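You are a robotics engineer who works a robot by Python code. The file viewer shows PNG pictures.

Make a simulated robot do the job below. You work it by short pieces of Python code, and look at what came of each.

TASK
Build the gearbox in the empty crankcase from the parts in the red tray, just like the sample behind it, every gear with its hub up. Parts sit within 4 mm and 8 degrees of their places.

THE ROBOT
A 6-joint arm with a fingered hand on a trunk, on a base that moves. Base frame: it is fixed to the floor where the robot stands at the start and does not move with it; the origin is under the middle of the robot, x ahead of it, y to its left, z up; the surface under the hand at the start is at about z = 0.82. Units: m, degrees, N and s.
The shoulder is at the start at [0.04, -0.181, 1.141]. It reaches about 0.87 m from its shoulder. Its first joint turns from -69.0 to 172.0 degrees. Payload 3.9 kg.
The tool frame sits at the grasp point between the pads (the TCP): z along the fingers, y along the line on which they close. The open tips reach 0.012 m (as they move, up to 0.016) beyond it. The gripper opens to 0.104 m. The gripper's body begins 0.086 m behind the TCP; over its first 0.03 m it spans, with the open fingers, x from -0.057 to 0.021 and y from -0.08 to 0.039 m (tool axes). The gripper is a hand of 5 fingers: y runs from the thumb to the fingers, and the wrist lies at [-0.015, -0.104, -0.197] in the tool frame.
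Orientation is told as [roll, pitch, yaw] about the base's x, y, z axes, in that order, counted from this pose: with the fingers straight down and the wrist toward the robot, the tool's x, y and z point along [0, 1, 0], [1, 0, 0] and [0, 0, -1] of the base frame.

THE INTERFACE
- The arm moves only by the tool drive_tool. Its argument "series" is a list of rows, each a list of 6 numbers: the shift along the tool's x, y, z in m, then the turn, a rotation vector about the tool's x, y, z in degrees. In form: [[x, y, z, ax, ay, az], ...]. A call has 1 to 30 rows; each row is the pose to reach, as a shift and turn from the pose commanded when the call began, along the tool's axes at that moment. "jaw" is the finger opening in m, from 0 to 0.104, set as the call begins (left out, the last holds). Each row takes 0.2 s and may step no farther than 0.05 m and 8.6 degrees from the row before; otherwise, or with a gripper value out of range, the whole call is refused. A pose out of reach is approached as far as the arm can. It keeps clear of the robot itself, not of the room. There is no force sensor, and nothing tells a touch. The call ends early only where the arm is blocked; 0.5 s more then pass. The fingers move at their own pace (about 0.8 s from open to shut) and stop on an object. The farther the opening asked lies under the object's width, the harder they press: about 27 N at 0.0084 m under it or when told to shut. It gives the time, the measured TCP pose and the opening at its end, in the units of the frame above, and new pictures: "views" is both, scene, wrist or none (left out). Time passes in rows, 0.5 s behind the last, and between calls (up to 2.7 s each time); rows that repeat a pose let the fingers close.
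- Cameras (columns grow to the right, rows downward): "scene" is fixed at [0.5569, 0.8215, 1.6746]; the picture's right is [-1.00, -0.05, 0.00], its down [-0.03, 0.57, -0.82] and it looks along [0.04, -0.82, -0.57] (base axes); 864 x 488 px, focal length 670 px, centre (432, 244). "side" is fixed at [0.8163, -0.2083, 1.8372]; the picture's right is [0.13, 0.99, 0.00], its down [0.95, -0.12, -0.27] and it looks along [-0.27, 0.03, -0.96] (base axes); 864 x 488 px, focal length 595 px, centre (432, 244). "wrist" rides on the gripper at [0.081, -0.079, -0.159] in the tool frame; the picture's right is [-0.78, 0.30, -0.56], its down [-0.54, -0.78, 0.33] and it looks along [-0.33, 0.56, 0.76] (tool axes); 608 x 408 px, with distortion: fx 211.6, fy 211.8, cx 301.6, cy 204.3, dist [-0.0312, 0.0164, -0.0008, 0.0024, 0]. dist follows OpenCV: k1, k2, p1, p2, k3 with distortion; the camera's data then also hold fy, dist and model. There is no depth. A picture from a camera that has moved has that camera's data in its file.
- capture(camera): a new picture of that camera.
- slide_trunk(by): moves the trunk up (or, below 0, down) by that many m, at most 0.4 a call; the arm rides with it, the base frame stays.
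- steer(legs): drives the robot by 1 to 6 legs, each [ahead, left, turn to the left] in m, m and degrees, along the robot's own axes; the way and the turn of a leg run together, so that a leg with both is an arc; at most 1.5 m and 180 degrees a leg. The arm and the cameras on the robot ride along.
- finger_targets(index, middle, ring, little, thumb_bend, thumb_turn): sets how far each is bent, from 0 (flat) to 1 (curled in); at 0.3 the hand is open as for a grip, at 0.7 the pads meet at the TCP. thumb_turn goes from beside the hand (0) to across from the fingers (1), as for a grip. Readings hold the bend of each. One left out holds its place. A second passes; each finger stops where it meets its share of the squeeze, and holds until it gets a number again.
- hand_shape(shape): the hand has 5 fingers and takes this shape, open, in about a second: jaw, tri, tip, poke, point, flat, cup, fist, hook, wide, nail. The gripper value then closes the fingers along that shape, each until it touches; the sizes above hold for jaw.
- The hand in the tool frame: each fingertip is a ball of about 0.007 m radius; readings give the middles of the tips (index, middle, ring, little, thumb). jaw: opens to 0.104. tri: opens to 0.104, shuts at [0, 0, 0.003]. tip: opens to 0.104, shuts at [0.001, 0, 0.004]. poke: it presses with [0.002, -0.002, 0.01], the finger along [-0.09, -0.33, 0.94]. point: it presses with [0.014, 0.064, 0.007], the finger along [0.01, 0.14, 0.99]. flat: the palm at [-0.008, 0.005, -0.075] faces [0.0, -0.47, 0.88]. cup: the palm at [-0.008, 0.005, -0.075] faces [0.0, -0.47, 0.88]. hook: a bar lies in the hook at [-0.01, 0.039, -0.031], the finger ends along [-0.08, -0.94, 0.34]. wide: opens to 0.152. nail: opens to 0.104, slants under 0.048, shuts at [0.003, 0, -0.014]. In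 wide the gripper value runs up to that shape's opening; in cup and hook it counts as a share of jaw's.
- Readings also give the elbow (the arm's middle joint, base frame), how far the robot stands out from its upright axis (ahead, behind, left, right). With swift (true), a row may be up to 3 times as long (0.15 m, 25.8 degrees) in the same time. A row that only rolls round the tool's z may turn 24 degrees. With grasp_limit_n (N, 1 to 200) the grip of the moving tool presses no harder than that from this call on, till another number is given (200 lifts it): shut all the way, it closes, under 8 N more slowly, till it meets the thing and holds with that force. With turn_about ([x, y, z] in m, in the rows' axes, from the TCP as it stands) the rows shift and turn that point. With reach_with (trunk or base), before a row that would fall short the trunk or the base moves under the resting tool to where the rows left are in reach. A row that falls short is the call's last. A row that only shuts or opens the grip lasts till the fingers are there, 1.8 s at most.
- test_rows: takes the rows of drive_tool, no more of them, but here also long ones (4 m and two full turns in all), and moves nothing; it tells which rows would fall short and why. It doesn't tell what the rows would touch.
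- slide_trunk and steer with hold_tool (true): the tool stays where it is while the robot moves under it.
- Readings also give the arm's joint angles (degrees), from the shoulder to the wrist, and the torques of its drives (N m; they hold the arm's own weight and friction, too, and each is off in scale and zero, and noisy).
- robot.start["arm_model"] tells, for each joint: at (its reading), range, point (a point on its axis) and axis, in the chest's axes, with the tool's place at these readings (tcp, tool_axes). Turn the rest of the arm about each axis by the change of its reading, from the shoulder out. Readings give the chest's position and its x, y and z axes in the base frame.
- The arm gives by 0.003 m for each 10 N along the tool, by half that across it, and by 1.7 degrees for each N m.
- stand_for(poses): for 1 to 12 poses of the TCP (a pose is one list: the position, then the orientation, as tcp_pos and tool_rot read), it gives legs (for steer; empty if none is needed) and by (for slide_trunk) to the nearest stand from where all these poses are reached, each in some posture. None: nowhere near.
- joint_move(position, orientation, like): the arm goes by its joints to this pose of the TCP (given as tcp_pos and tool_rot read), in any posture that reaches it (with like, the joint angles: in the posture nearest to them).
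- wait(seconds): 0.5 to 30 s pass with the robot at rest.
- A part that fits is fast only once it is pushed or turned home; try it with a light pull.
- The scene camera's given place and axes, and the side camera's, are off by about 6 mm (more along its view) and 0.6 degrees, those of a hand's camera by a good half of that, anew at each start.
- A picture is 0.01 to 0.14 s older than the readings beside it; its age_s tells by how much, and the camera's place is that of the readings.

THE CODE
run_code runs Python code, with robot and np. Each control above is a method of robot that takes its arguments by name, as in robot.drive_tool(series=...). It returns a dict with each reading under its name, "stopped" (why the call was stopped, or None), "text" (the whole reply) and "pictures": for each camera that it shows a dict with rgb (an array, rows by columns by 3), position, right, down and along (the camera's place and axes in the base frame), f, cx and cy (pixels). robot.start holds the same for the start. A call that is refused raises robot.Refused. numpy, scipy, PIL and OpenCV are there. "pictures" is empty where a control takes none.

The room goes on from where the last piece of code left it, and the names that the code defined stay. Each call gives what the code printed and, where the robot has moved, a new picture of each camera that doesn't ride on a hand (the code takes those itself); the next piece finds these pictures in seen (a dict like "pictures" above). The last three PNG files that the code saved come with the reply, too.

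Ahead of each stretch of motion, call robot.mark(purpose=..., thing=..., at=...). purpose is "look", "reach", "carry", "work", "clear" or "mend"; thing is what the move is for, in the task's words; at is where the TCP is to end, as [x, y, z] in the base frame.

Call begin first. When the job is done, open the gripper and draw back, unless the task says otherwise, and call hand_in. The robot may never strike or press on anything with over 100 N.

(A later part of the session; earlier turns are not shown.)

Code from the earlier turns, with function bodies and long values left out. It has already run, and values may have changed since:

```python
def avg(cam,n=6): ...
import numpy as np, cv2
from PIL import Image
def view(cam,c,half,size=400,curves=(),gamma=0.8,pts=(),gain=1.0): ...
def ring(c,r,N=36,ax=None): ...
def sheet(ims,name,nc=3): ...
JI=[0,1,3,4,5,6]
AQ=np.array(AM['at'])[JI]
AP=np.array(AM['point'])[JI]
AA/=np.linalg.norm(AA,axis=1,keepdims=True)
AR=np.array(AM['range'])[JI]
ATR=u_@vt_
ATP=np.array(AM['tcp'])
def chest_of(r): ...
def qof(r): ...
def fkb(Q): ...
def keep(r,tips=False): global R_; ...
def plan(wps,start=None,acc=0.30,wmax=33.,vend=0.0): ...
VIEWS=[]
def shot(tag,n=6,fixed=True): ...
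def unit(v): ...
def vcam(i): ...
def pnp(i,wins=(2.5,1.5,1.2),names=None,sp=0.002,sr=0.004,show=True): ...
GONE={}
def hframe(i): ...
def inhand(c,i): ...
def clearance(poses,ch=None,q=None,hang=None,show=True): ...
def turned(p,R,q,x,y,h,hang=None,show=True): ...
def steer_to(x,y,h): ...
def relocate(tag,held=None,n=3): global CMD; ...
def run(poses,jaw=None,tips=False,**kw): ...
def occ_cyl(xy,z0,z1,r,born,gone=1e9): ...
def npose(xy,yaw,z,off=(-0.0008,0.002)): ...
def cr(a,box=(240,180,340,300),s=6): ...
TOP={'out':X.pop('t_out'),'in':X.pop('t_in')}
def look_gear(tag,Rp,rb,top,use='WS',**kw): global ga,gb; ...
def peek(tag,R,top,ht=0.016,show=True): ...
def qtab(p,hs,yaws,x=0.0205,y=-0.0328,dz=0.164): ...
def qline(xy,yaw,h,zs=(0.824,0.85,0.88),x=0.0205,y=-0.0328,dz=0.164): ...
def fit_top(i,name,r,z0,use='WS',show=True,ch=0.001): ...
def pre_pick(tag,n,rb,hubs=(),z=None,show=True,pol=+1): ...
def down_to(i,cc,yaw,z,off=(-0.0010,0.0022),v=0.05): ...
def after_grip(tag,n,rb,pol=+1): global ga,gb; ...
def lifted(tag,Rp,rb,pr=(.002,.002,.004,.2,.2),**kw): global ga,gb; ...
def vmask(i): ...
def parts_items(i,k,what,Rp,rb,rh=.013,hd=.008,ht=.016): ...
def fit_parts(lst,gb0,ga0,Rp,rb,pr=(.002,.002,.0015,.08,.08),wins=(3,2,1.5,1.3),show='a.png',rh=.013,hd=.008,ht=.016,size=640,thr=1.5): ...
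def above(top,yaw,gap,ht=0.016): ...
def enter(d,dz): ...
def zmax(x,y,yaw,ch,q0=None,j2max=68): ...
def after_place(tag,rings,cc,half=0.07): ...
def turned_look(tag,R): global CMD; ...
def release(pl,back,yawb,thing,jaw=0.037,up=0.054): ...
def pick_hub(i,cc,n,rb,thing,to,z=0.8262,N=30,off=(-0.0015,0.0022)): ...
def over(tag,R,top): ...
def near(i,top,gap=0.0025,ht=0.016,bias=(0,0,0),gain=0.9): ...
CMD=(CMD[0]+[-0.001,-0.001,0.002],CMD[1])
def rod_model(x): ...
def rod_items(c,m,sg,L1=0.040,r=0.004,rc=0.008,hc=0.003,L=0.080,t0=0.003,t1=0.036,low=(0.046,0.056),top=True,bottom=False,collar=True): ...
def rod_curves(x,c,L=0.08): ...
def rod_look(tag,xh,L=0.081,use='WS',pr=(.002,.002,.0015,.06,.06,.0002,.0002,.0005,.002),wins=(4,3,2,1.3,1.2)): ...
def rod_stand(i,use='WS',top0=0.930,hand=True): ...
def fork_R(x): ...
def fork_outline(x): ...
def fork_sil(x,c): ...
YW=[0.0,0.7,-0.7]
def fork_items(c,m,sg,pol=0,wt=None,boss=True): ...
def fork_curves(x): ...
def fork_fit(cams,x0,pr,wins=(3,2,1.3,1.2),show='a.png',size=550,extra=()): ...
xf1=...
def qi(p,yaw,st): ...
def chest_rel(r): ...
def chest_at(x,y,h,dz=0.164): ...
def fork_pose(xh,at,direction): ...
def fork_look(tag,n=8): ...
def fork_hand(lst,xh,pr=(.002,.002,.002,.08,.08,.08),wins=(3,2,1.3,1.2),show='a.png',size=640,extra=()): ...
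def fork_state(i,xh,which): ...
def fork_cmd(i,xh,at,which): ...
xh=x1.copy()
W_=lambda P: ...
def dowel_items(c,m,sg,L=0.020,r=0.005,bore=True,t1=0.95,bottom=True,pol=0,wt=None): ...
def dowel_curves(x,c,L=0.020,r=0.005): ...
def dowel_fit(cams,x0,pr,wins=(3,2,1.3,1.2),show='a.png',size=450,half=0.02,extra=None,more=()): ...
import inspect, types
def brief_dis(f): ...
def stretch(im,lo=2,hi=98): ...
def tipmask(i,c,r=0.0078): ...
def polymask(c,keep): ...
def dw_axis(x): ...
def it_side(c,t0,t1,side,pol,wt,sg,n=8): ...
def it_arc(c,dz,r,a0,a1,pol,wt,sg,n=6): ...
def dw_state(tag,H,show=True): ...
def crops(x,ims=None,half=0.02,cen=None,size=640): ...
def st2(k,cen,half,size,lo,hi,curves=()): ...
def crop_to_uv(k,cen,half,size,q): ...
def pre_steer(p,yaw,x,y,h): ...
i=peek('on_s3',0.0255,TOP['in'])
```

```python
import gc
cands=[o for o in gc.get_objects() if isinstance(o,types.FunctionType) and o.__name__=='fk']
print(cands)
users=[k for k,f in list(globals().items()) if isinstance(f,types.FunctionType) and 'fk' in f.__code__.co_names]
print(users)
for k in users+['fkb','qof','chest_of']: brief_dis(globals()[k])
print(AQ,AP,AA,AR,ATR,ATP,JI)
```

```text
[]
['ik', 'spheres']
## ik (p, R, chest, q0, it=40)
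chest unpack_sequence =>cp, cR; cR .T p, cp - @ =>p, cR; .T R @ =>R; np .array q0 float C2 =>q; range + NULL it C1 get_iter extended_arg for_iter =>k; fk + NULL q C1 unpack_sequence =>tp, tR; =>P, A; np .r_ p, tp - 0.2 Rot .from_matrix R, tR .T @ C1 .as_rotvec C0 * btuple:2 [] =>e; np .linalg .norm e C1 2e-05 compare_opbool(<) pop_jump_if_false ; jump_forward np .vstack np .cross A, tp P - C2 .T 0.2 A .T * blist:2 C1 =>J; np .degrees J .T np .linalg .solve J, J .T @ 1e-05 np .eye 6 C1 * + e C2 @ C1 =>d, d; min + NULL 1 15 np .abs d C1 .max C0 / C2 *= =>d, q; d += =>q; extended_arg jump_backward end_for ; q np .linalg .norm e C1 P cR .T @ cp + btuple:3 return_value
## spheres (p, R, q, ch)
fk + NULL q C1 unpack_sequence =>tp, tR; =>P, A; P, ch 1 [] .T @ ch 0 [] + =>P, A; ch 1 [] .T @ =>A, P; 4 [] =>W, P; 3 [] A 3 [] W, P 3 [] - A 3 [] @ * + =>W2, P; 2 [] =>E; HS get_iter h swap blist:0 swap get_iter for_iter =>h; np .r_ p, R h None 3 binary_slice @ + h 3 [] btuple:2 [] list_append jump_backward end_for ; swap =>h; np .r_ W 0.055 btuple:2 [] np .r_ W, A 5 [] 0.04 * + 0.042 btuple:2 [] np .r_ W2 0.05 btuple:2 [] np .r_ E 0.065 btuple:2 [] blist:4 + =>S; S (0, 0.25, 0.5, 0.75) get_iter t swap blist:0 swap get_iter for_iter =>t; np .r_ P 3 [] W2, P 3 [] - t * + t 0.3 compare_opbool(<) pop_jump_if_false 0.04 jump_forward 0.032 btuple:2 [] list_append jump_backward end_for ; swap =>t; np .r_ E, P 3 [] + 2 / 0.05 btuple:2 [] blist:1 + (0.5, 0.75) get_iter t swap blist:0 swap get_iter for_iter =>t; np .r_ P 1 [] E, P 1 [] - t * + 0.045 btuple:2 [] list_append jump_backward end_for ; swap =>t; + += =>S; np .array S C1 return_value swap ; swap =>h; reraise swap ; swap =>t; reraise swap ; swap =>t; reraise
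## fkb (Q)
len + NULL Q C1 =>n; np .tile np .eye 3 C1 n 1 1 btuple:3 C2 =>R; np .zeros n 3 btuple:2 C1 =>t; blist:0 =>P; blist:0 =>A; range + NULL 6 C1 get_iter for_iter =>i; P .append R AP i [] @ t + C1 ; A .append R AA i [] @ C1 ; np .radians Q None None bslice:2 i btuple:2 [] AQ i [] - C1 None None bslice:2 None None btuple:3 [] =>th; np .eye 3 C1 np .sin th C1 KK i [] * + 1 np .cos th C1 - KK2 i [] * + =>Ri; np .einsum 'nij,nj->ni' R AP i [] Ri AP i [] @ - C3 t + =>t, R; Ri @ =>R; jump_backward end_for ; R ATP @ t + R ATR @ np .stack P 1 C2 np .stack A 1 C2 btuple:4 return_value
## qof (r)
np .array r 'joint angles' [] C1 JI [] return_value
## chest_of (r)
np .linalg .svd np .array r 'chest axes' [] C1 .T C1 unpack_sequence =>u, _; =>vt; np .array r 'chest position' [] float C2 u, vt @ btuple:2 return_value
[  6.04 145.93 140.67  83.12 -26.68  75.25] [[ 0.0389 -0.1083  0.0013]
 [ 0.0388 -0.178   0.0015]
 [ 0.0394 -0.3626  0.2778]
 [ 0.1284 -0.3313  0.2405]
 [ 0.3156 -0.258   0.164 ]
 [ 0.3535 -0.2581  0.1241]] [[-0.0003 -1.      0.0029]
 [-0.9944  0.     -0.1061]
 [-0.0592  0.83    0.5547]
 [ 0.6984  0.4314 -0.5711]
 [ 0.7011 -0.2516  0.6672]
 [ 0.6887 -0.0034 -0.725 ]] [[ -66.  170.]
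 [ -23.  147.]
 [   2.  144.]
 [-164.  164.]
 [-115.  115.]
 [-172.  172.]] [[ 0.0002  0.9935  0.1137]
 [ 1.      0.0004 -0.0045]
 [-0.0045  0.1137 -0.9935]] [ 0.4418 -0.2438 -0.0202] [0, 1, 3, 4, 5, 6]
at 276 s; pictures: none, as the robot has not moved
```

```python
def fk(q):
    return tuple(a[0] for a in fkb(np.asarray(q,float)[None]))
tp,tR,_,_=fk(qof(R_)); ch=chest_of(R_)
print(ch[0]+ch[1]@tp,R_['tcp_pos'])
pB=np.array([0.431,-0.4018,0.838])
for h in (12,16,20):
    for yw in (-70,-80,-90,-100):
        print(h,yw,[qi(pB+[0,0,dz],yw,(0.0205,-0.0328,h,0.164)) for dz in (0,0.035,0.06)])
print()
pr_=TOP['rod']
for h in (38,42,46):
    for yw in (50,60,70,80):
        print(h,yw,[qi(np.r_[pr_[:2],z],yw,(0.0205,-0.0328,h,0.164)) for z in (0.92,0.96)])
```

```text
[0.7921 0.0254 0.9435] [0.7936, 0.0249, 0.9389]
12 -70 [[-10, 24, 105, -13, -92, 86], [-10, 27, 111, -10, -98, 86], [-9, 30, 115, -8, -102, 86]]
12 -80 [[-6, 22, 102, -15, -98, 92], [-5, 25, 108, -13, -104, 91], [-5, 27, 111, -11, -108, 91]]
12 -90 [[-2, 21, 99, -16, -103, 99], [-2, 23, 104, -14, -109, 97], None]
12 -100 [[1, 20, 95, -16, -109, 106], None, None]
16 -70 [[-16, 31, 108, -7, -93, 94], [-17, 36, 114, -3, -98, 96], [-17, 40, 118, 1, -102, 98]]
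16 -80 [[-12, 28, 105, -9, -99, 100], [-12, 32, 111, -5, -105, 100], [-12, 36, 115, -2, -109, 102]]
16 -90 [[-8, 27, 102, -9, -105, 106], [-8, 30, 108, -6, -111, 106], None]
16 -100 [[-4, 26, 99, -8, -110, 112], None, None]
20 -70 [[-23, 38, 111, -1, -92, 104], [-26, 46, 118, 6, -97, 110], [-30, 56, 123, 13, -98, 117]]
20 -80 [[-19, 35, 109, -1, -99, 109], [-20, 42, 115, 5, -104, 112], [-22, 48, 120, 11, -107, 117]]
20 -90 [[-14, 33, 106, -1, -106, 114], [-15, 39, 112, 5, -111, 117], None]
20 -100 [[-10, 32, 103, 0, -111, 121], None, None]

38 50 [[34, 27, 70, 37, -71, -22], [35, 28, 75, 37, -76, -19]]
38 60 [[37, 28, 65, 44, -73, -34], [38, 30, 70, 44, -78, -31]]
38 70 [[41, 29, 58, 49, -76, -47], [42, 30, 64, 49, -81, -43]]
38 80 [[47, 28, 48, 51, -80, -61], [47, 30, 56, 52, -85, -56]]
42 50 [[28, 33, 75, 41, -69, -17], [29, 35, 79, 42, -74, -14]]
42 60 [[31, 35, 70, 48, -71, -30], [32, 37, 75, 49, -76, -27]]
42 70 [[35, 35, 64, 54, -75, -43], [36, 37, 69, 54, -80, -39]]
42 80 [[41, 34, 55, 57, -80, -57], [41, 36, 62, 58, -84, -52]]
46 50 [[21, 41, 79, 46, -66, -12], [22, 43, 83, 47, -70, -9]]
46 60 [[24, 42, 75, 54, -68, -26], [25, 44, 79, 55, -72, -22]]
46 70 [[28, 42, 69, 60, -72, -40], [29, 44, 74, 61, -76, -35]]
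46 80 [[34, 41, 61, 63, -78, -53], [34, 43, 67, 64, -81, -49]]
at 276 s; pictures: none, as the robot has not moved
```

```python
c=inhand(vcam(84),84)
ims=[]
for rel in (-79,-54,-44,-34):
    x=xh.copy(); x[3]=0;x[4]=0;x[5]=np.radians(rel)
    ims.append(view(c,np.array([0.02,-0.02,-0.005]),0.075,500,fork_curves(x),gain=1.3))
sheet(ims,'a.png',2)
```

```text
at 276 s; pictures: a.png
```

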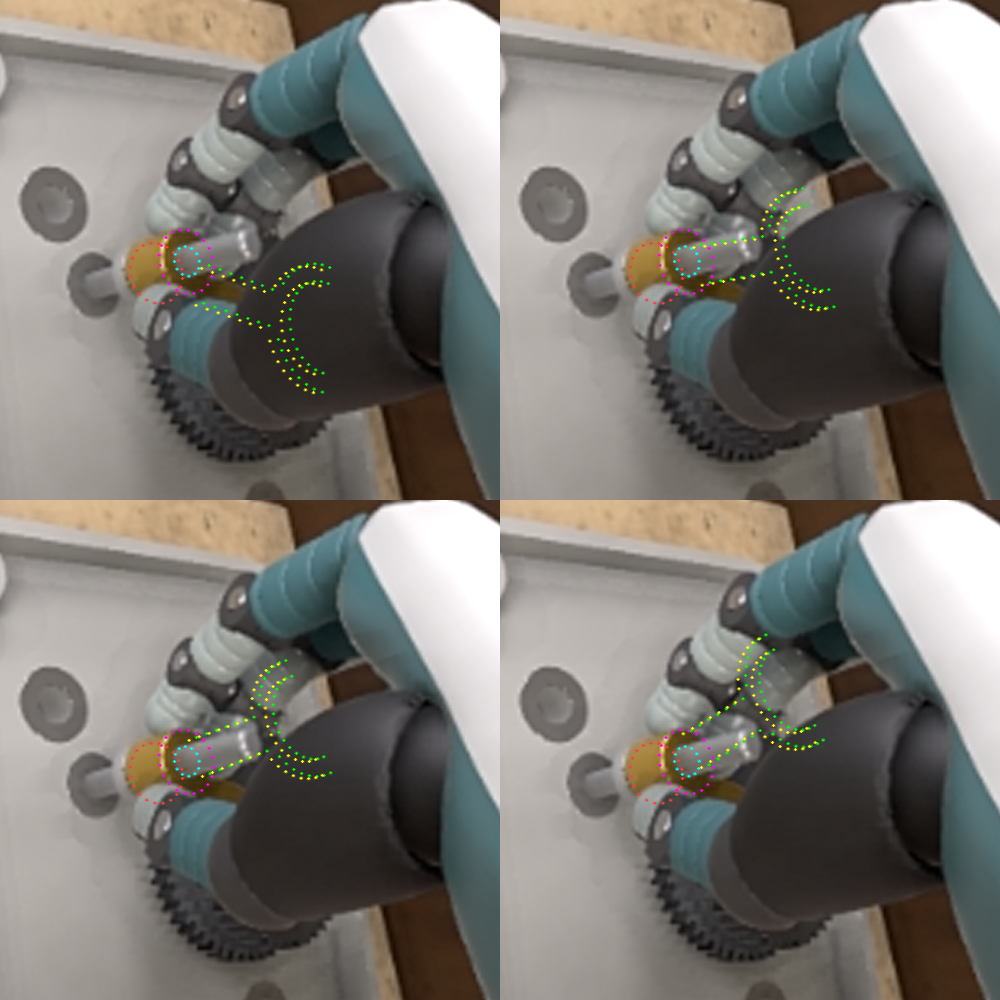

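```python
p,R=CMD
pl=np.array([p[0]-0.0008,p[1]+0.0003,0.915])
for back,yb in (((0.70,-0.05,0.965),-5),((0.69,-0.06,0.955),-10),((0.72,-0.04,0.97),0)):
    P=plan([(pl+[0,0,0.054],R,0.1,0.014),(np.array(back),yb,0.12)],start=(pl,R))
    q=clearance(P)
    pp,RR,ch=turned(P[-1][0],P[-1][1],q,0.0205,-0.0328,18)
    t=np.array([0.431,-0.4018,0.868])
    P2=plan([(t+[0.05,0.025,0.025],-68,0.15,0.03),(t,-80,0.08)],start=(pp,RR))
    clearance(P2+[(t-[0,0,0.03],P2[-1][1])],ch=ch,q=q); print()
```

```text
rows 9 err 0.0 qmin [ 23.  19.  54.  -2. -86.   6.] qmax [ 43.  23.  92.  11. -59.  39.] qend [ 23.  23.  92.  -2. -86.  39.] near {}
turn -> [ 0.652 -0.281  0.965] [  0.   0. -25.] near {'shelf': (0.032, 1.0, 7)}
rows 14 err 0.0 qmin [ -16.   23.   93.   -6. -104.   41.] qmax [ 22.  37. 112.  -1. -87. 106.] qend [-15.  32. 107.  -5. -99. 105.] near {'shelf': (0.032, 0, 7), 'table': (0.028, 13, 3)}

rows 10 err 0.0 qmin [ 21.  19.  54.  -4. -87.   6.] qmax [ 43.  23.  93.  11. -59.  44.] qend [ 21.  23.  93.  -4. -87.  44.] near {}
turn -> [ 0.639 -0.287  0.955] [  0.   0. -30.] near {'shelf': (0.038, 1.0, 7)}
rows 13 err 0.0 qmin [ -16.   23.   94.   -7. -104.   46.] qmax [ 20.  37. 112.  -1. -88. 106.] qend [-15.  32. 107.  -5. -99. 105.] near {'shelf': (0.039, 0, 7), 'table': (0.028, 12, 3)}

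rows 9 err 0.0 qmin [ 27.  19.  54.   1. -83.   6.] qmax [ 43.  23.  87.  11. -58.  34.] qend [ 27.  23.  87.   1. -83.  34.] near {}
turn -> [ 0.674 -0.279  0.97 ] [  0.   0. -20.] near {'shelf': (0.028, 1.0, 7)}
rows 14 err 0.0 qmin [ -16.   23.   88.   -6. -104.   36.] qmax [ 26.  37. 112.   1. -84. 106.] qend [-15.  32. 107.  -5. -99. 105.] near {'shelf': (0.027, 1, 7), 'table': (0.028, 13, 3)}
at 276 s; pictures: none, as the robot has not moved
```

```python
release(pl,np.array([0.685,-0.045,0.955]),-10,'third bright gear')
o=TOP['in']; zc=0.9133
occ_cyl(o[:2],0.897,0.914,0.026,len(VIEWS))
i=after_place('after_s3',[ring([o[0],o[1],zc],0.013),ring([o[0],o[1],zc-0.008],0.0255,50),ring(o,0.0075)],np.array([o[0]-0.01,o[1]-0.02,0.905]))
```

```text
t 276.8 tcp [0.7936, 0.0264, 0.9163] [-0.5, -2.3, 21.8] w 0.0172 stop None q [42.4, 18.7, 54.0, 9.3, -58.0, 6.3] base [0.0217, -0.0326, 38.0] chest z 1.3088
  off cmd mm [0.5 1.5 1.3] deg [-0.46 -0.03 -0.13]
t 280.9 tcp [0.6847, -0.0431, 0.9558] [-0.1, -0.2, -10.0] w 0.037 stop None q [22.2, 19.1, 92.8, -8.1, -88.3, 43.5] base [0.0216, -0.0326, 38.0] chest z 1.3084
bend [0.65, 0.93, 0.95, 0.96, 0.45, 1.0] tips [[0.0021, 0.0259, -0.0124], [-0.0084, -0.0046, -0.0474], [-0.0253, -0.007, -0.056], [-0.0358, -0.0082, -0.0618], [0.0023, -0.0269, -0.0151]]
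  off cmd mm [-0.3  1.9  0.8] deg [-0.13 -0.18 -0.  ]
  view 111 after_s3 settled [ 0.6847 -0.0433  0.9543] [ -0.26  -0.11 -10.1 ] off cmd mm [-0.3  1.7 -0.7]
  pnp 111 mm [ 0.32 -0.03  0.43] deg [ 0.02 -0.04 -0.01] sd [0.18 0.26 0.47] {'h_kick': (18, 0.1), 'h_drum': (32, 0.09), 'h_dB': (32, 0.1), 's4': (24, 0.13), 'gold': (32, 0.08)}
at 281 s; pictures: scene, side, a.png
```

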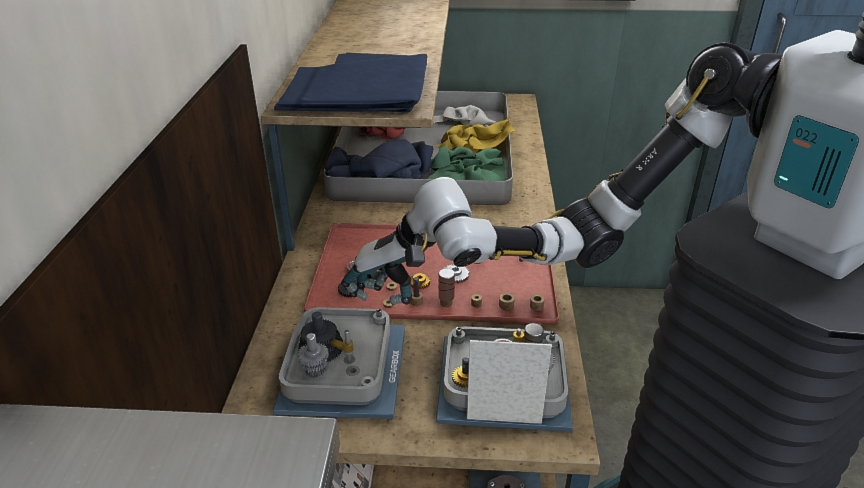

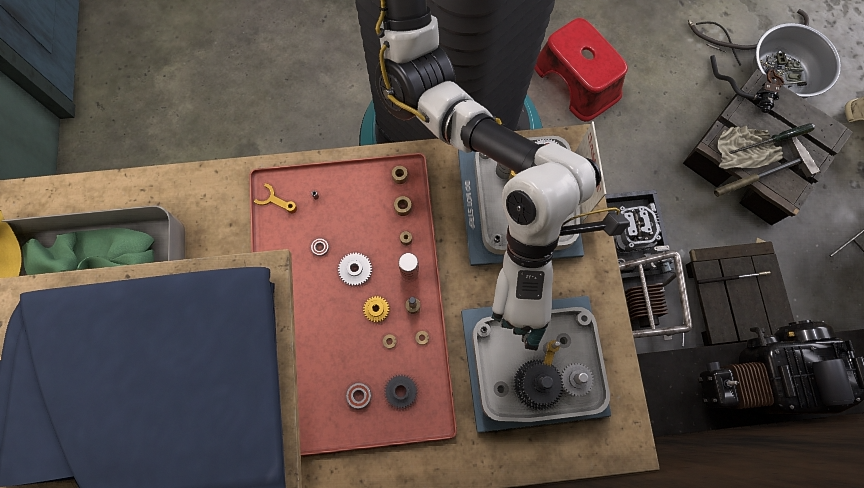

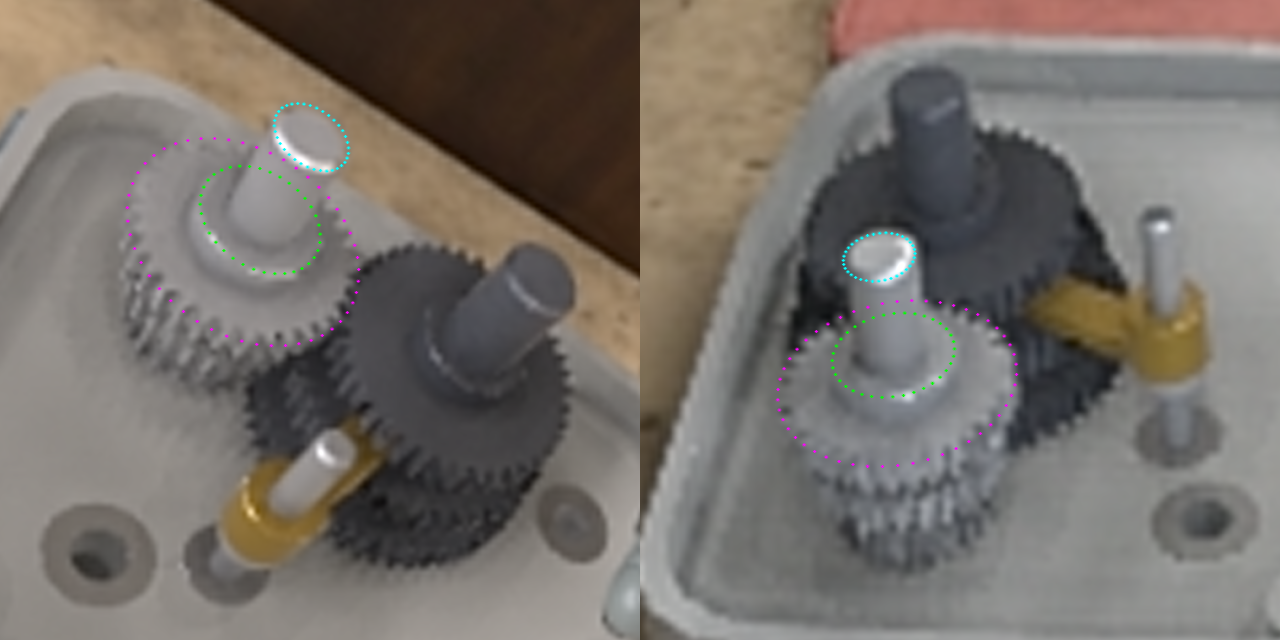

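```python
brief_dis(fit_top); brief_dis(rod_stand); brief_dis(fork_hand)
print(TOP)
robot.mark(purpose='reach',thing='upper shift fork',at=[0.431,-0.4018,0.839])
steer_to(0.0205,-0.0328,18)
keep(robot.hand_shape(shape='tri'),True)
i=relocate('after_steer2',n=6); pnp(i)
```

```text
## fit_top (i, name, r, z0, use='WS', show=True, ch=0.001)
make_cell make_cell make_cell make_cell make_cell X 'h_' name + [] =>H; VIEWS i [] =>v; blist:0 =>it; blist:0 =>cams; H btuple:1 <code object AB at 0x7f757442d480, file "code104", make_function set_function_attribute =>AB; z0 H 2 [] - 0.007 + TOP name [] 2 [] H 2 [] - 0.007 + / =>t0; use get_iter for_iter =>k; k 'W' compare_opbool(==) pop_jump_if_false vcam + NULL i C1 jump_forward fcam + NULL v, k C2 =>c; fingermask + NULL i, c C2 =>m, cams; .append c C1 ; k 'W' compare_opbool(==) pop_jump_if_false 0.3 jump_forward 0.45 =>sg; it .append c, m AB r t0 btuple:3 <code object <lambda> at 0x7f75747d5570, file "cod make_function set_function_attribute 0 None sg btuple:6 C1 ; it .append c, m AB ch r btuple:3 <code object <lambda> at 0x7f75747339b0, file "cod make_function set_function_attribute 0 None sg btuple:6 C1 ; jump_backward end_for ; fit_model + NULL it blist:0 TOP name [] list_extend 0 list_append 0 list_append 0 list_append blist:0 (0.002, 0.002, 0.0005, 0.0003, 0.0003, 0.0002) list_extend (2.5, 1.5, 1.2) 2 ('wins', 'thr') C5 unpack_sequence =>x, sd; =>st; =>E; AB x C1 unpack_sequence =>A; =>B; =>a; print + NULL '  top' name np .round B 4 C2 'moved mm' np .round B TOP name [] - 1000 * 2 C2 'r' round + NULL r x 5 [] + 4 C2 'sd' np .round sd None 3 binary_slice 1000 * 2 C2 st C10 ; enumerate + NULL cams C1 get_iter j c swap blist:0 swap get_iter for_iter unpack_sequence =>j; =>c; view + NULL c B blist:0 (0, 0, 0.015) list_extend - 0.03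 400 ring + NULL B ch a * - r x 5 [] + 24 C3 blist:1 1.2 np .vstack E 2 j * 2 j * 2 + binary_slice C1 ('gain', 'pts') C7 list_append jump_backward end_for ; =>ims; =>j; =>c; B ims btuple:2 return_value swap ; swap =>c; =>j; reraise
## rod_stand (i, use='WS', top0=0.93, hand=True)
VIEWS i [] =>v; blist:0 =>it; blist:0 =>cams; blist:0 =>ns; use get_iter for_iter =>k; k 'W' compare_opbool(==) pop_jump_if_false vcam + NULL i C1 jump_forward fcam + NULL v, k C2 =>c; fingermask + NULL i, c 0.95 C3 =>m, cams; .append c C1 ; it rod_items + NULL c, m k 'W' compare_opbool(==) pop_jump_if_false 0.25 jump_forward 0.35 (0.048, 0.062) ('low',) C4 += =>it, ns; .append len + NULL it C1 C1 ; jump_backward end_for ; fit_model + NULL it blist:0 X 'h_rod' [] None 2 binary_slice list_extend top0 list_append 0 list_append 0 list_append -0.0002 list_append -0.0007 list_append -0.0003 list_append 0 list_append blist:0 (0.002, 0.002, 0.002, 0.03, 0.03, 0.0002, 0.0002,  list_extend (3, 2, 1.3, 1.2) 2.5 <code object <lambda> at 0x7f7574776130, file "cod make_function ('wins', 'thr', 'extra') C6 unpack_sequence =>x, sd; =>st, E; print + NULL '  rod top' np .round x None 3 binary_slice 4 C2 'off' np .round x None 2 binary_slice X 'h_rod' [] None 2 binary_slice - 1000 * 2 C2 'tilt' np .round np .degrees x 3 5 binary_slice C1 2 C2 'sd' np .round sd None 3 binary_slice 1000 * 2 C2 C8 ; sheet + NULL zip + NULL cams 0 blist:1 ns + ns C3 get_iter c a b swap blist:0 swap get_iter for_iter unpack_sequence =>c, a; =>b; view + NULL c, x None 3 binary_slice blist:0 (0, 0, 0.03) list_extend - 0.045 640 rod_curves + NULL x, c 0.064 C3 1.2 np .vstack E, a b binary_slice C1 ('gain', 'pts') C7 list_append jump_backward end_for ; swap =>b; =>a; =>c; 'a.png' len + NULL cams C1 C3 ; x return_value swap ; swap =>b; =>a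; =>c; reraise
## fork_hand (lst, xh, pr=(0.002, 0.002, 0.002, 0.08, 0.08, 0.08), wins=(3, 2, 1.3, 1.2), show='a.png', size=640, extra=())
blist:0 =>cams; lst get_iter extended_arg for_iter unpack_sequence =>j, k; =>pol, wt; k 'W' compare_opbool(==) pop_jump_if_false vcam + NULL j C1 jump_forward fcam + NULL VIEWS j [] k C2 =>c; cv2 .GaussianBlur c .img (0, 0) 0.5 C3 =>im, im; (Ellipsis, 1) [] im (Ellipsis, 2) [] - im (Ellipsis, 0) [] 25 + / =>yl; yl 0.22 compare_op> im (Ellipsis, 0) [] im (Ellipsis, 1) [] compare_op> & im (Ellipsis, 1) [] im (Ellipsis, 2) [] - 0.75 im (Ellipsis, 0) [] im (Ellipsis, 1) [] - * compare_op> & .astype np .uint8 C1 =>good; 1 cv2 .dilate good np .ones (3, 3) np .uint8 C2 C2 - =>m; k 'W' compare_opbool(==) pop_jump_if_false np .maximum m fingermask + NULL j, c 0.85 C3 C2 jump_forward m =>m; cams .append inhand + NULL c, j C2 m k 'W' compare_opbool(==) pop_jump_if_false 0.25 jump_forward 0.35 pol, wt btuple:5 C1 ; extended_arg jump_backward end_for ; fork_fit + NULL cams, xh list + NULL pr C1 1e-05 blist:1 6 * + wins, show size, extra ('wins', 'show', 'size', 'extra') C7 return_value
{'out': array([ 0.7905, -0.0259,  0.9417]), 'in': array([0.7911, 0.0282, 0.9415]), 'rod': array([0.7372, 0.0019, 0.93  ])}
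t 282.6 tcp [0.6424, -0.2682, 0.9552] [-0.2, -0.1, -29.7] w 0.037 stop None q [22.3, 19.2, 92.8, -7.8, -88.4, 43.5] base [0.0188, -0.0308, 18.6] chest z 1.3092
t 283.5 tcp [0.6424, -0.2678, 0.9553] [-0.2, -0.1, -29.6] w 0.0973 stop None q [22.3, 19.2, 92.7, -7.9, -88.4, 43.5] base [0.0188, -0.0309, 18.6] chest z 1.3092
bend [0.33, 0.34, 0.95, 0.96, 0.33, 0.99] tips [[0.0075, 0.056, 0.0034], [-0.009, 0.0537, 0.0042], [-0.0253, -0.007, -0.056], [-0.0358, -0.0082, -0.0618], [0.0011, -0.0588, 0.0019]]
  view 112 after_steer2 settled [ 0.6421 -0.2667  0.9555] [ -0.19  -0.06 -29.68] off cmd mm [-0.3  1.5  0.3]
  located [ 0.6422 -0.266   0.9555] [ -0.26  -0.02 -29.69]
  pnp 112 mm [ 0.14  0.69 -0.04] deg [-0.04  0.08 -0.02] sd [0.23 0.24 0.24] {'h_kick': (32, 0.1), 'd4': (27, 0.18), 's4': (11, 0.09), 'gold': (32, 0.15), 'ringA': (32, 0.1), 'ringB': (32, 0.11), 'bL': (32, 0.27)}
at 284 s; pictures: scene, side
```

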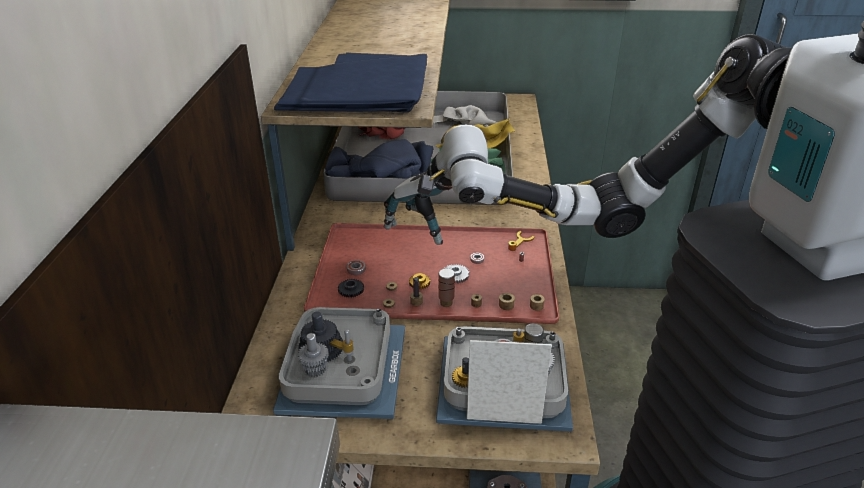

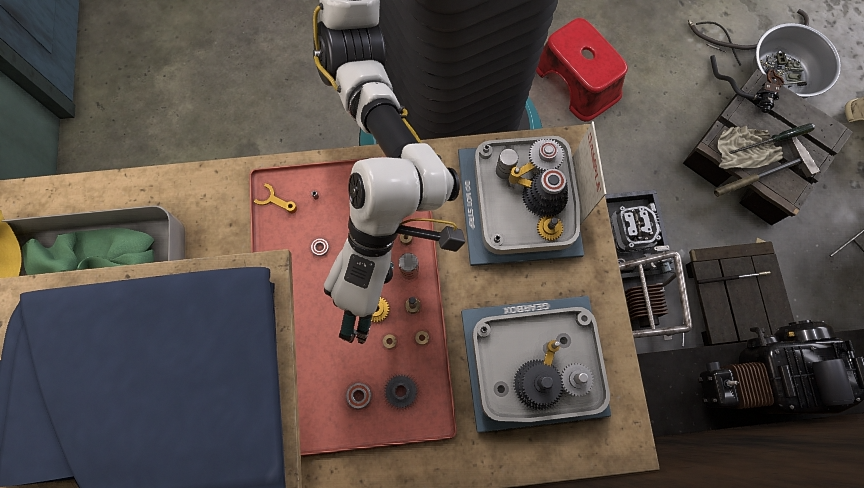

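```python
yaw=-80
t=npose(xf1[:2],yaw,0.864,off=(0.0018,-0.0003))
P2=plan([(t+[0.045,0.02,0.03],-68,0.15,0.03),(t,yaw,0.08)])
clearance(P2+[(t-[0,0,0.026],P2[-1][1])])
run(P2,jaw=0.027,grasp_limit_n=14,tips=True)
v=shot('pre_fkB',10); i=len(VIEWS)-1; pnp(i); v['S']=avg('scene',10); v['D']=avg('side',10)
pt,RH=hframe(i); print(pt,pt-CMD[0])
xh=xf1.copy(); xh[:3]=RH.T@(xf1[:3]-pt); RF=RH.T@fork_R(xf1)
xh[3]=RF[0,2]; xh[4]=RF[1,2]; xh[5]=np.arctan2(RF[1,0],RF[0,0]); print(xh)
x=fork_hand([(i,'W',-1,YW),(i,'S',-1,YW),(i,'D',-1,YW)],xh,pr=(0.002,0.002,0.001,0.003,0.003,0.03))
```

```text
rows 14 err 0.0 qmin [ -16.   20.   92.   -9. -103.   45.] qmax [ 21.  36. 112.  -1. -88. 106.] qend [-16.  32. 107.  -5. -99. 105.] near {'table': (0.028, 13, 3)}
t 287.0 tcp [0.4295, -0.4006, 0.8649] [0.4, 0.0, -79.9] w 0.0271 stop None q [-17.1, 36.1, 113.0, -1.1, -103.9, 107.2] base [0.0188, -0.0309, 18.6] chest z 1.3091
bend [0.59, 0.6, 0.95, 0.96, 0.59, 1.0] tips [[0.0083, 0.0198, 0.0043], [-0.0084, 0.0212, 0.0039], [-0.0253, -0.007, -0.056], [-0.0358, -0.0082, -0.0618], [-0.0001, -0.0218, 0.0028]]
  off cmd mm [-1.4 -0.7  0.9] deg [ 0.07 -0.39  0.1 ]
  view 113 pre_fkB settled [ 0.4297 -0.4016  0.8626] [  0.4    0.19 -80.14] off cmd mm [-1.2 -1.7 -1.4]
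  pnp 113 mm [-0.77  1.57  0.13] deg [-0.03  0.04  0.09] sd [0.17 0.19 0.26] {'s4': (26, 0.13), 'fk1': (32, 0.18)}
[ 0.4289 -0.4001  0.8627] [-0.002  -0.0001 -0.0013]
[ 0.0021  0.0015 -0.024  -0.0032  0.0072 -0.7606  0.0016 -0.0005 -0.0004 -0.0009 -0.0003 -0.0005]
  boss top [ 0.0018  0.0023 -0.0236] tilt [-0.27  0.51] dir -44.23 shape mm [ 1.6  -0.47 -0.36 -0.88 -0.33 -0.51] sd [0.14 0.14 0.26] [0.16 0.16 0.22] [0.01 0.01 0.01 0.01 0.01 0.01]
at 287 s; pictures: scene, side, a.png
```

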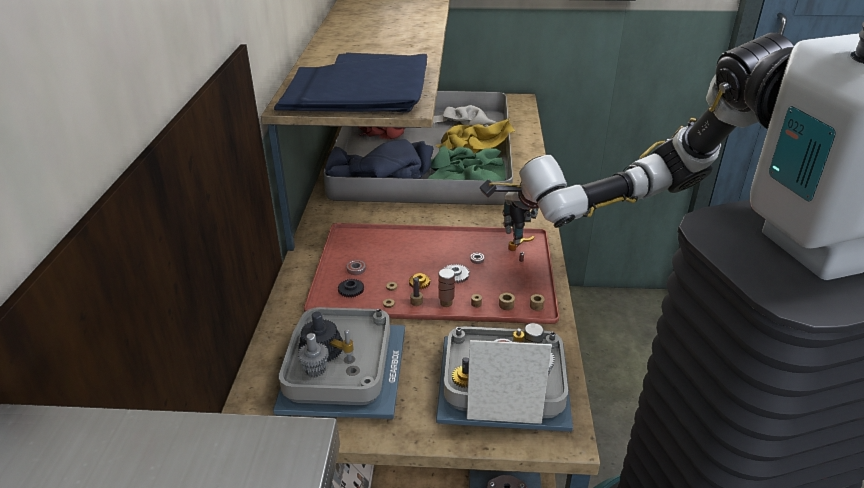

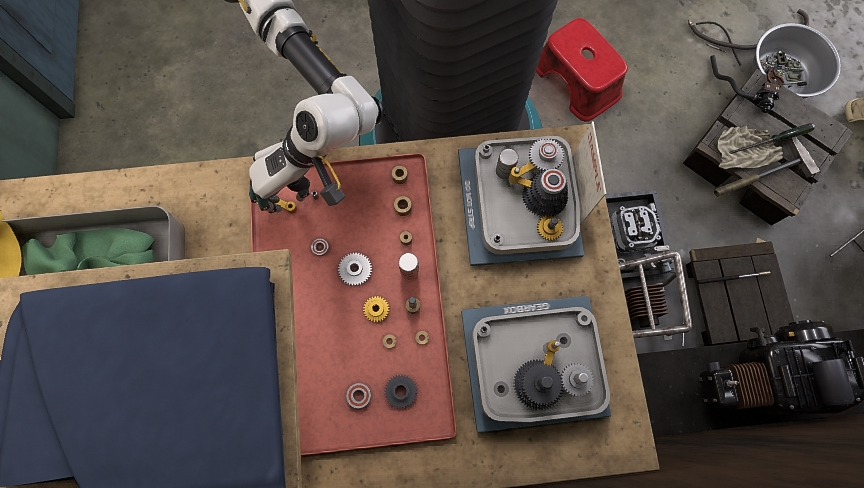

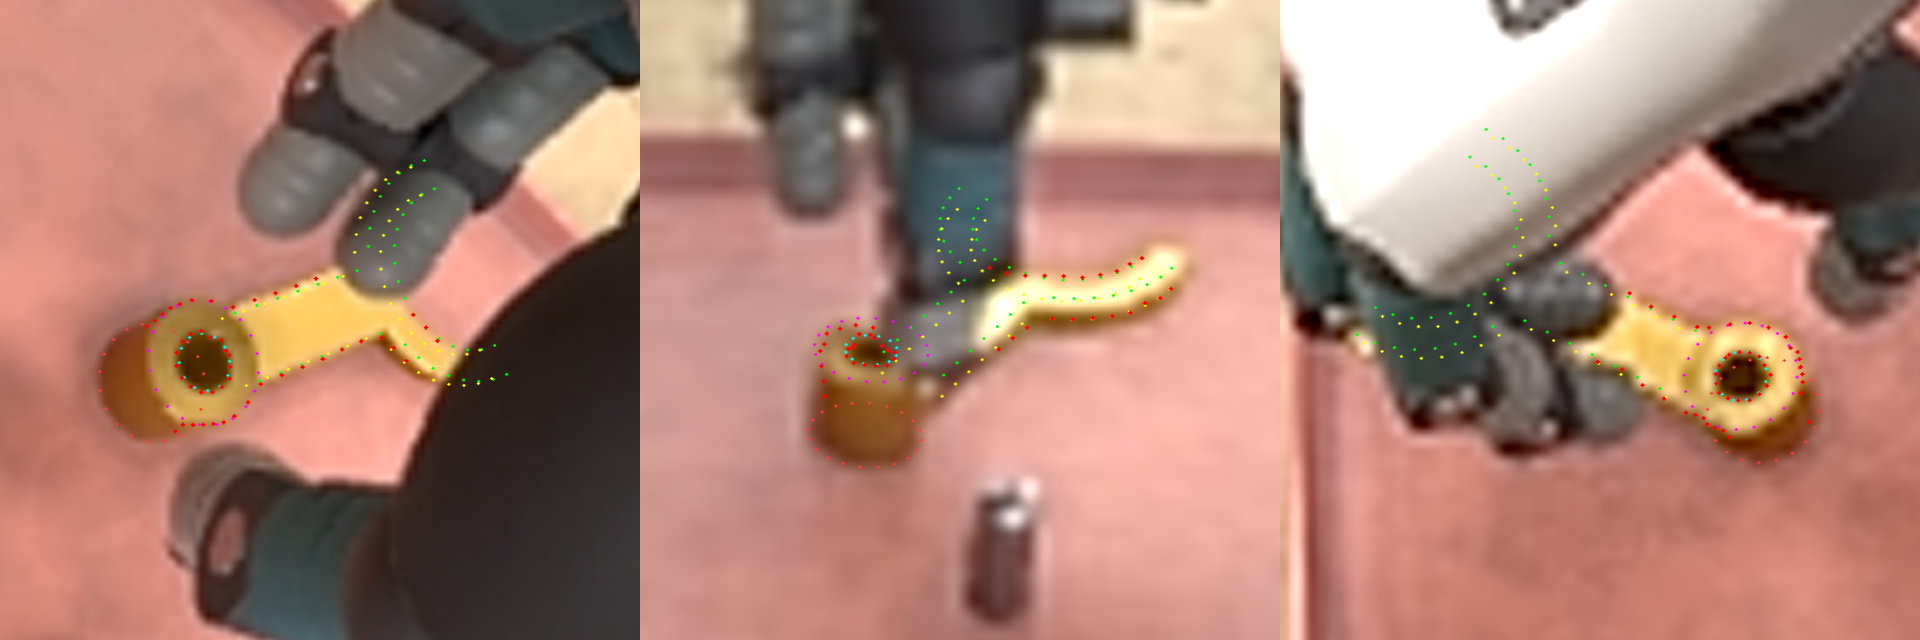

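```python
xh=x
cc=pt+RH@xh[:3]; print(cc)
run(down_to(i,cc,yaw,cc[2]-0.0003,off=(0.0018,-0.0001),v=0.04))
v=shot('at_fkB',10); i=len(VIEWS)-1; pnp(i); v['S']=avg('scene',10); v['D']=avg('side',10)
pt,RH=hframe(i); print(pt,pt-CMD[0])
xh[:3]=RH.T@(cc-pt); print(xh[:3])
xh=fork_hand([(i,'W',-1,YW),(i,'S',-1,YW),(i,'D',-1,YW)],xh,pr=(0.002,0.002,0.001,0.003,0.003,0.01))
```

```text
[ 0.4317 -0.4014  0.8391]
t 288.1 tcp [0.4347, -0.4002, 0.8415] [0.4, -0.1, -79.9] w 0.0272 stop None q [-15.3, 32.4, 107.9, -4.8, -100.2, 105.1] base [0.0188, -0.0309, 18.6] chest z 1.3091
  off cmd mm [ 1.2 -0.7  1.4] deg [-0.03 -0.41  0.1 ]
  view 114 at_fkB settled [ 0.4336 -0.4001  0.8396] [  0.34  -0.   -80.09] off cmd mm [ 0.2 -0.6 -0.5]
  pnp 114 mm [ 0.35  0.21 -0.24] deg [-0.    0.01  0.08] sd [0.12 0.14 0.22] {'s4': (18, 0.09), 'fk1': (24, 0.13)}
[ 0.434  -0.3999  0.8394] [ 0.0005 -0.0004 -0.0007]
[ 0.0011 -0.0025 -0.0002]
  boss top [ 0.0009 -0.0024 -0.0001] tilt [-0.11  0.44] dir -44.1 shape mm [ 1.6  -0.47 -0.36 -0.88 -0.33 -0.51] sd [0.17 0.19 0.33] [0.16 0.16 0.27] [0.01 0.01 0.01 0.01 0.01 0.01]
at 288 s; pictures: scene, side, a.png
```

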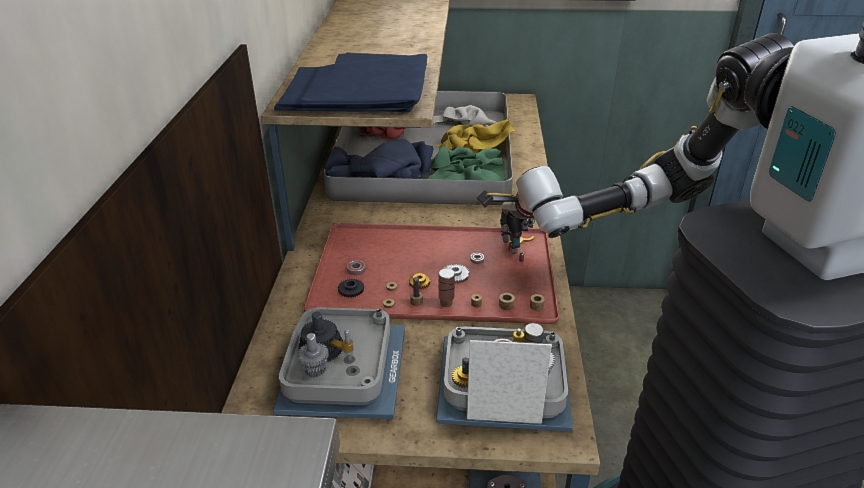

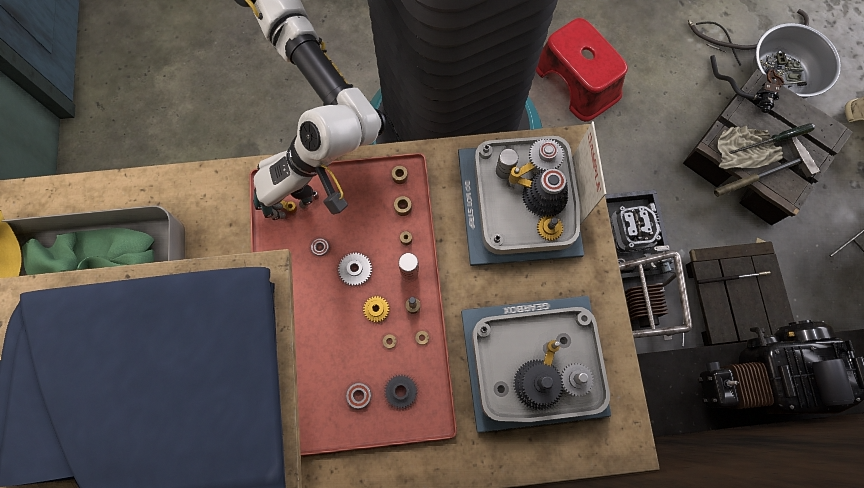

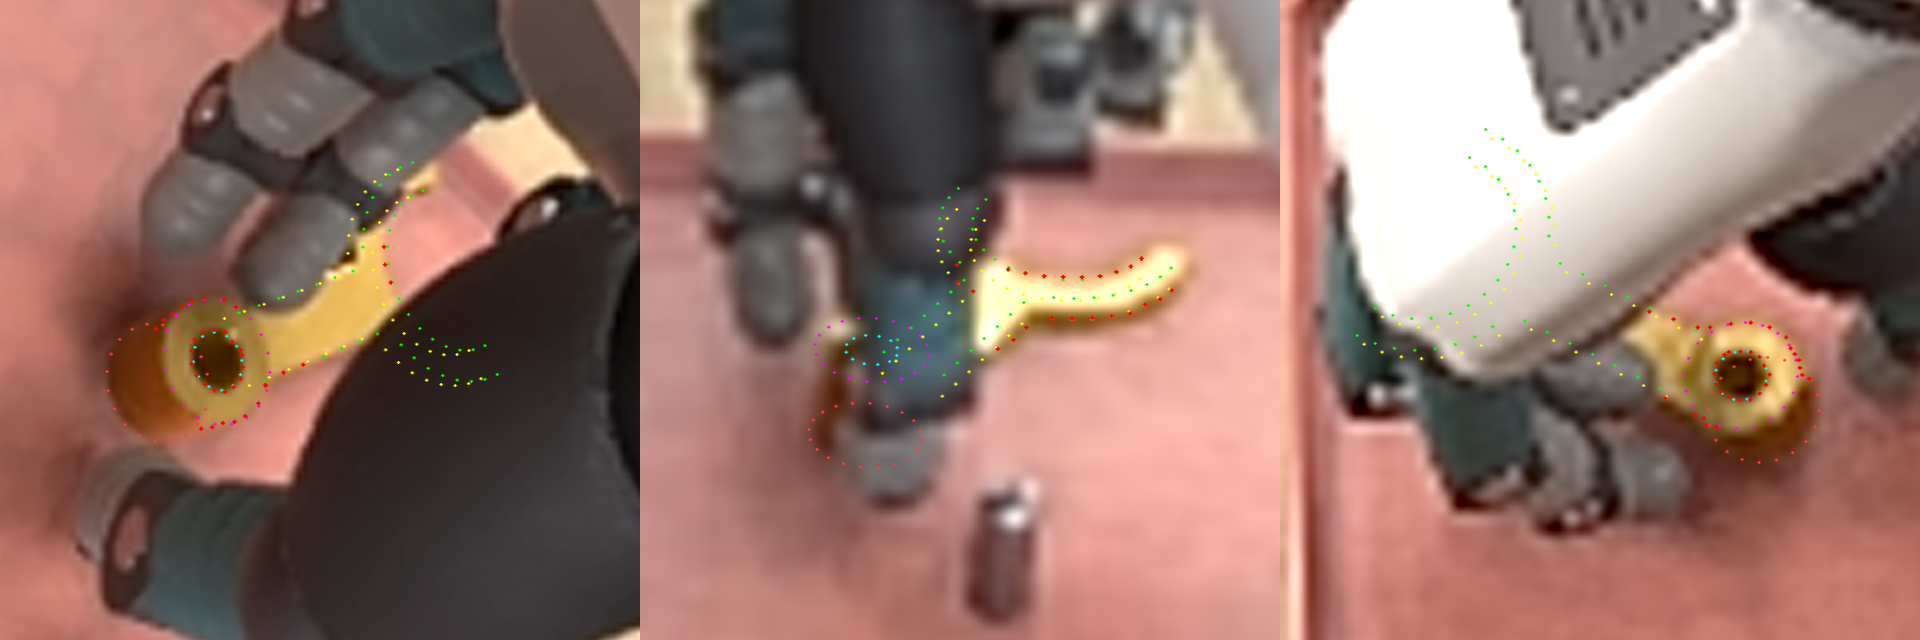

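```python
p,R=CMD
d=RH@np.array([-0.0007,-0.002,-0.0006])
run([(p+d,R)])
keep(robot.drive_tool(series=[[0]*6]*2,jaw=0.009,grasp_limit_n=14),True)
xh[:3]=[0.002,0.0003,0.0005]
GONE['fk1']=len(VIEWS)
i=fork_look('grip_fkB')
xh=fork_hand([(i,'W',-1,YW),(i,'S',-1,YW),(i,'D',-1,YW)],xh,pr=(0.002,0.002,0.001,0.03,0.03,0.05))
```

```text
t 288.5 tcp [0.4316, -0.4016, 0.8404] [0.4, -0.1, -79.9] w 0.0271 stop None q [-15.7, 32.5, 108.1, -4.8, -100.0, 105.3] base [0.0188, -0.0309, 18.6] chest z 1.3091
  off cmd mm [ 0.2 -2.5  0.9] deg [-0.03 -0.41  0.1 ]
t 290.0 tcp [0.4312, -0.4002, 0.8418] [0.4, -0.1, -79.9] w 0.0109 stop None q [-15.8, 32.4, 108.1, -4.7, -100.1, 105.3] base [0.0188, -0.0308, 18.6] chest z 1.3091
bend [0.67, 0.67, 0.99, 1.0, 0.65, 1.0] tips [[0.009, 0.0099, 0.0036], [-0.0098, 0.0123, 0.0027], [-0.0254, -0.0063, -0.0603], [-0.0354, -0.0071, -0.066], [-0.0002, -0.0134, 0.0028]]
  view 115 grip_fkB settled [ 0.4301 -0.4018  0.8397] [  0.34   0.16 -80.06] off cmd mm [-1.3 -2.7  0.2]
  pnp 115 mm [0. 0. 0.] deg [0. 0. 0.] sd [2. 2. 2.] {}
  real [ 0.4301 -0.4018  0.8397] -cmd [-1.3 -2.7  0.2] torq [4.26, 8.34, -0.55, 5.36, -0.93, -0.16, 0.04]
  boss top [ 0.0004 -0.0008  0.001 ] tilt [3.33 0.62] dir -42.87 shape mm [ 1.6  -0.47 -0.36 -0.88 -0.33 -0.51] sd [0.26 0.3  0.55] [0.77 0.76 0.45] [0.01 0.01 0.01 0.01 0.01 0.01]
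at 290 s; pictures: scene, side, a.png
```

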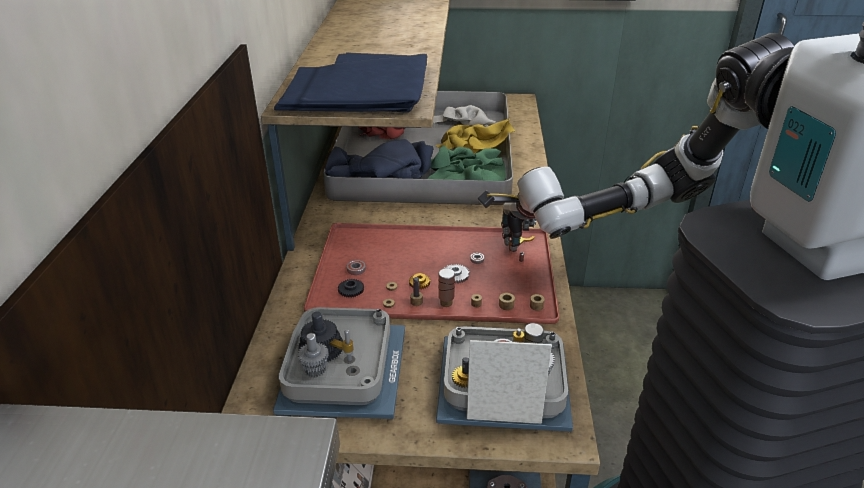

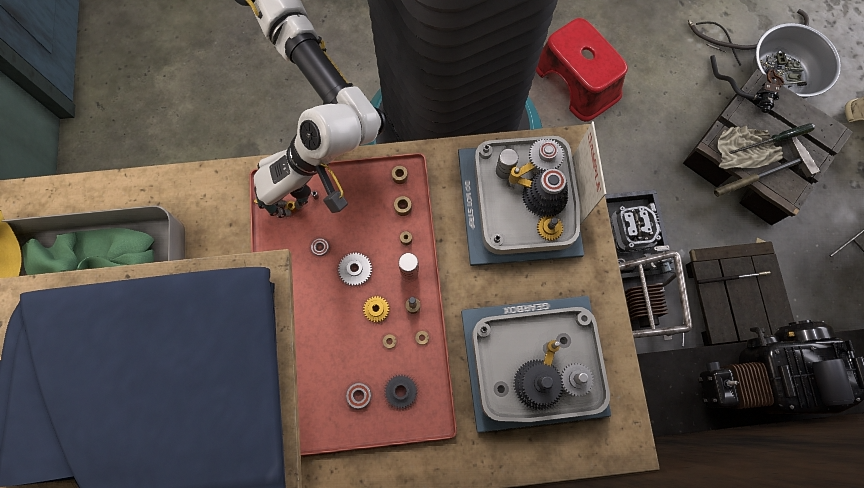

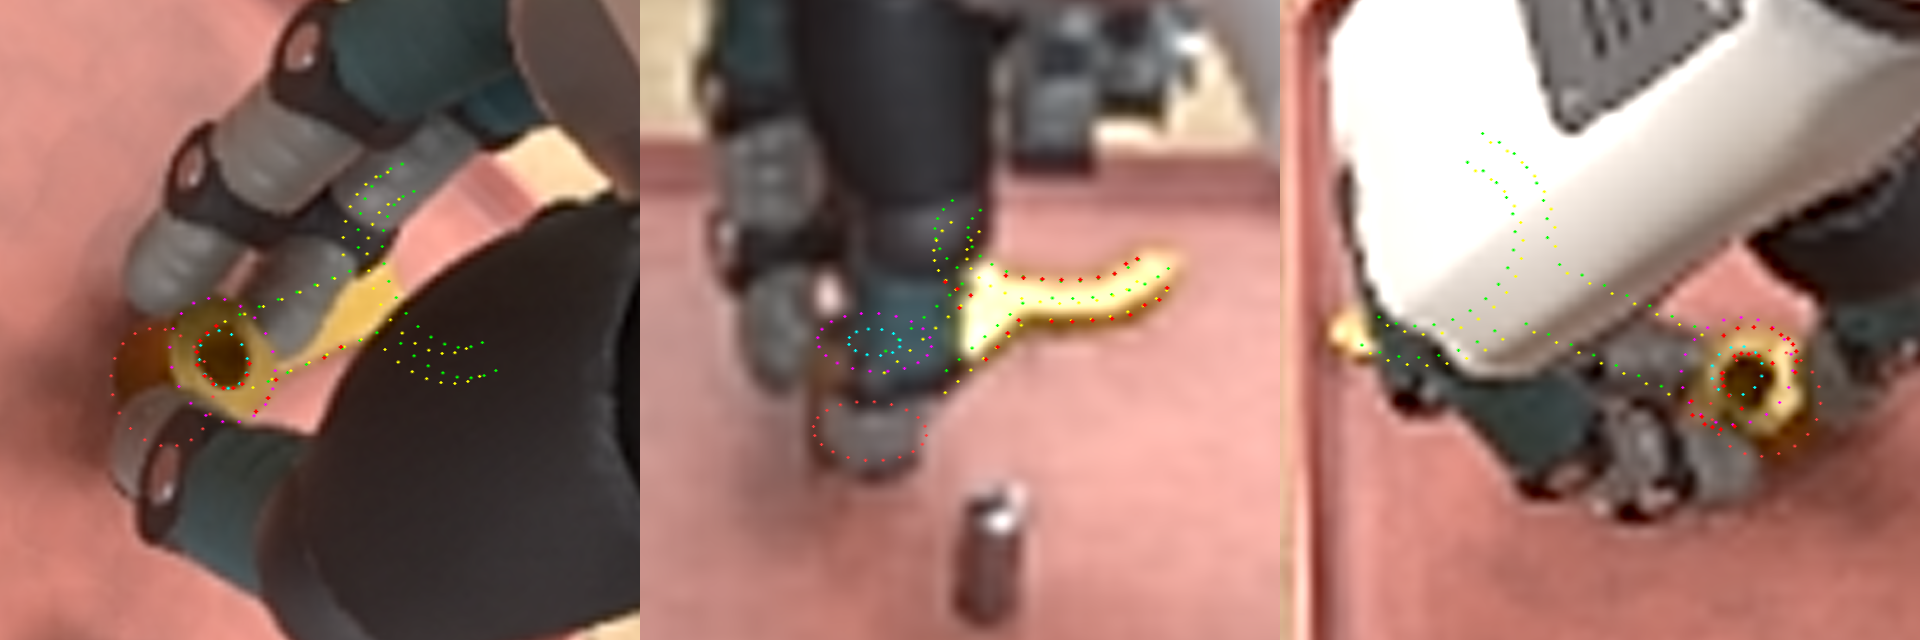

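```python
robot.mark(purpose='carry',thing='upper shift fork',at=[0.737,0.002,0.921])
p,R=CMD
run([(p+[0,0,dz],R) for dz in (0.003,0.008,0.015,0.023,0.030)],tips=True)
xh[3:6]=[0,0.007,np.radians(-43.5)]
i=fork_look('lift_fkB')
A=VIEWS[i-1]['W']; B=VIEWS[i]['W']
Image.fromarray(np.clip(np.hstack([cr(A,(250,180,360,290)),cr(B,(250,180,360,290))]),0,255).astype(np.uint8)).save('b.png')
xh=fork_hand([(i,'W',-1,YW),(i,'S',-1,YW),(i,'D',-1,YW)],xh,pr=(0.002,0.002,0.001,0.08,0.08,0.05))
```

```text
t 291.5 tcp [0.4313, -0.4005, 0.869] [0.4, 0.0, -79.9] w 0.0101 stop None q [-16.9, 36.8, 113.5, -0.5, -104.6, 107.3] base [0.0188, -0.0309, 18.6] chest z 1.3091
bend [0.68, 0.66, 1.0, 1.0, 0.65, 1.0] tips [[0.009, 0.0099, 0.0036], [-0.0077, 0.0133, 0.0044], [-0.0252, -0.0042, -0.0651], [-0.0363, -0.0048, -0.0701], [-0.0001, -0.0134, 0.0033]]
  off cmd mm [-0.1 -1.4 -0.5] deg [ 0.07 -0.39  0.1 ]
  view 116 lift_fkB settled [ 0.4303 -0.4006  0.8677] [  0.28   0.13 -79.99] off cmd mm [-1.1 -1.5 -1.8]
  pnp 116 mm [ 1.2   0.61 -1.12] deg [-0.03  0.04 -0.01] sd [0.47 0.5  0.97] {'s4': (32, 0.1)}
  real [ 0.4315 -0.4     0.8666] -cmd [ 0.1 -0.9 -2.9] torq [5.59, 8.93, -0.59, 5.26, -1.48, -0.13, -0.01]
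  boss top [ 0.0009 -0.0026 -0.0006] tilt [ 6.09 -1.9 ] dir -41.06 shape mm [ 1.6  -0.47 -0.36 -0.88 -0.33 -0.51] sd [0.22 0.27 0.53] [0.93 0.87 0.52] [0.01 0.01 0.01 0.01 0.01 0.01]
at 292 s; pictures: scene, side, b.png, a.png
```

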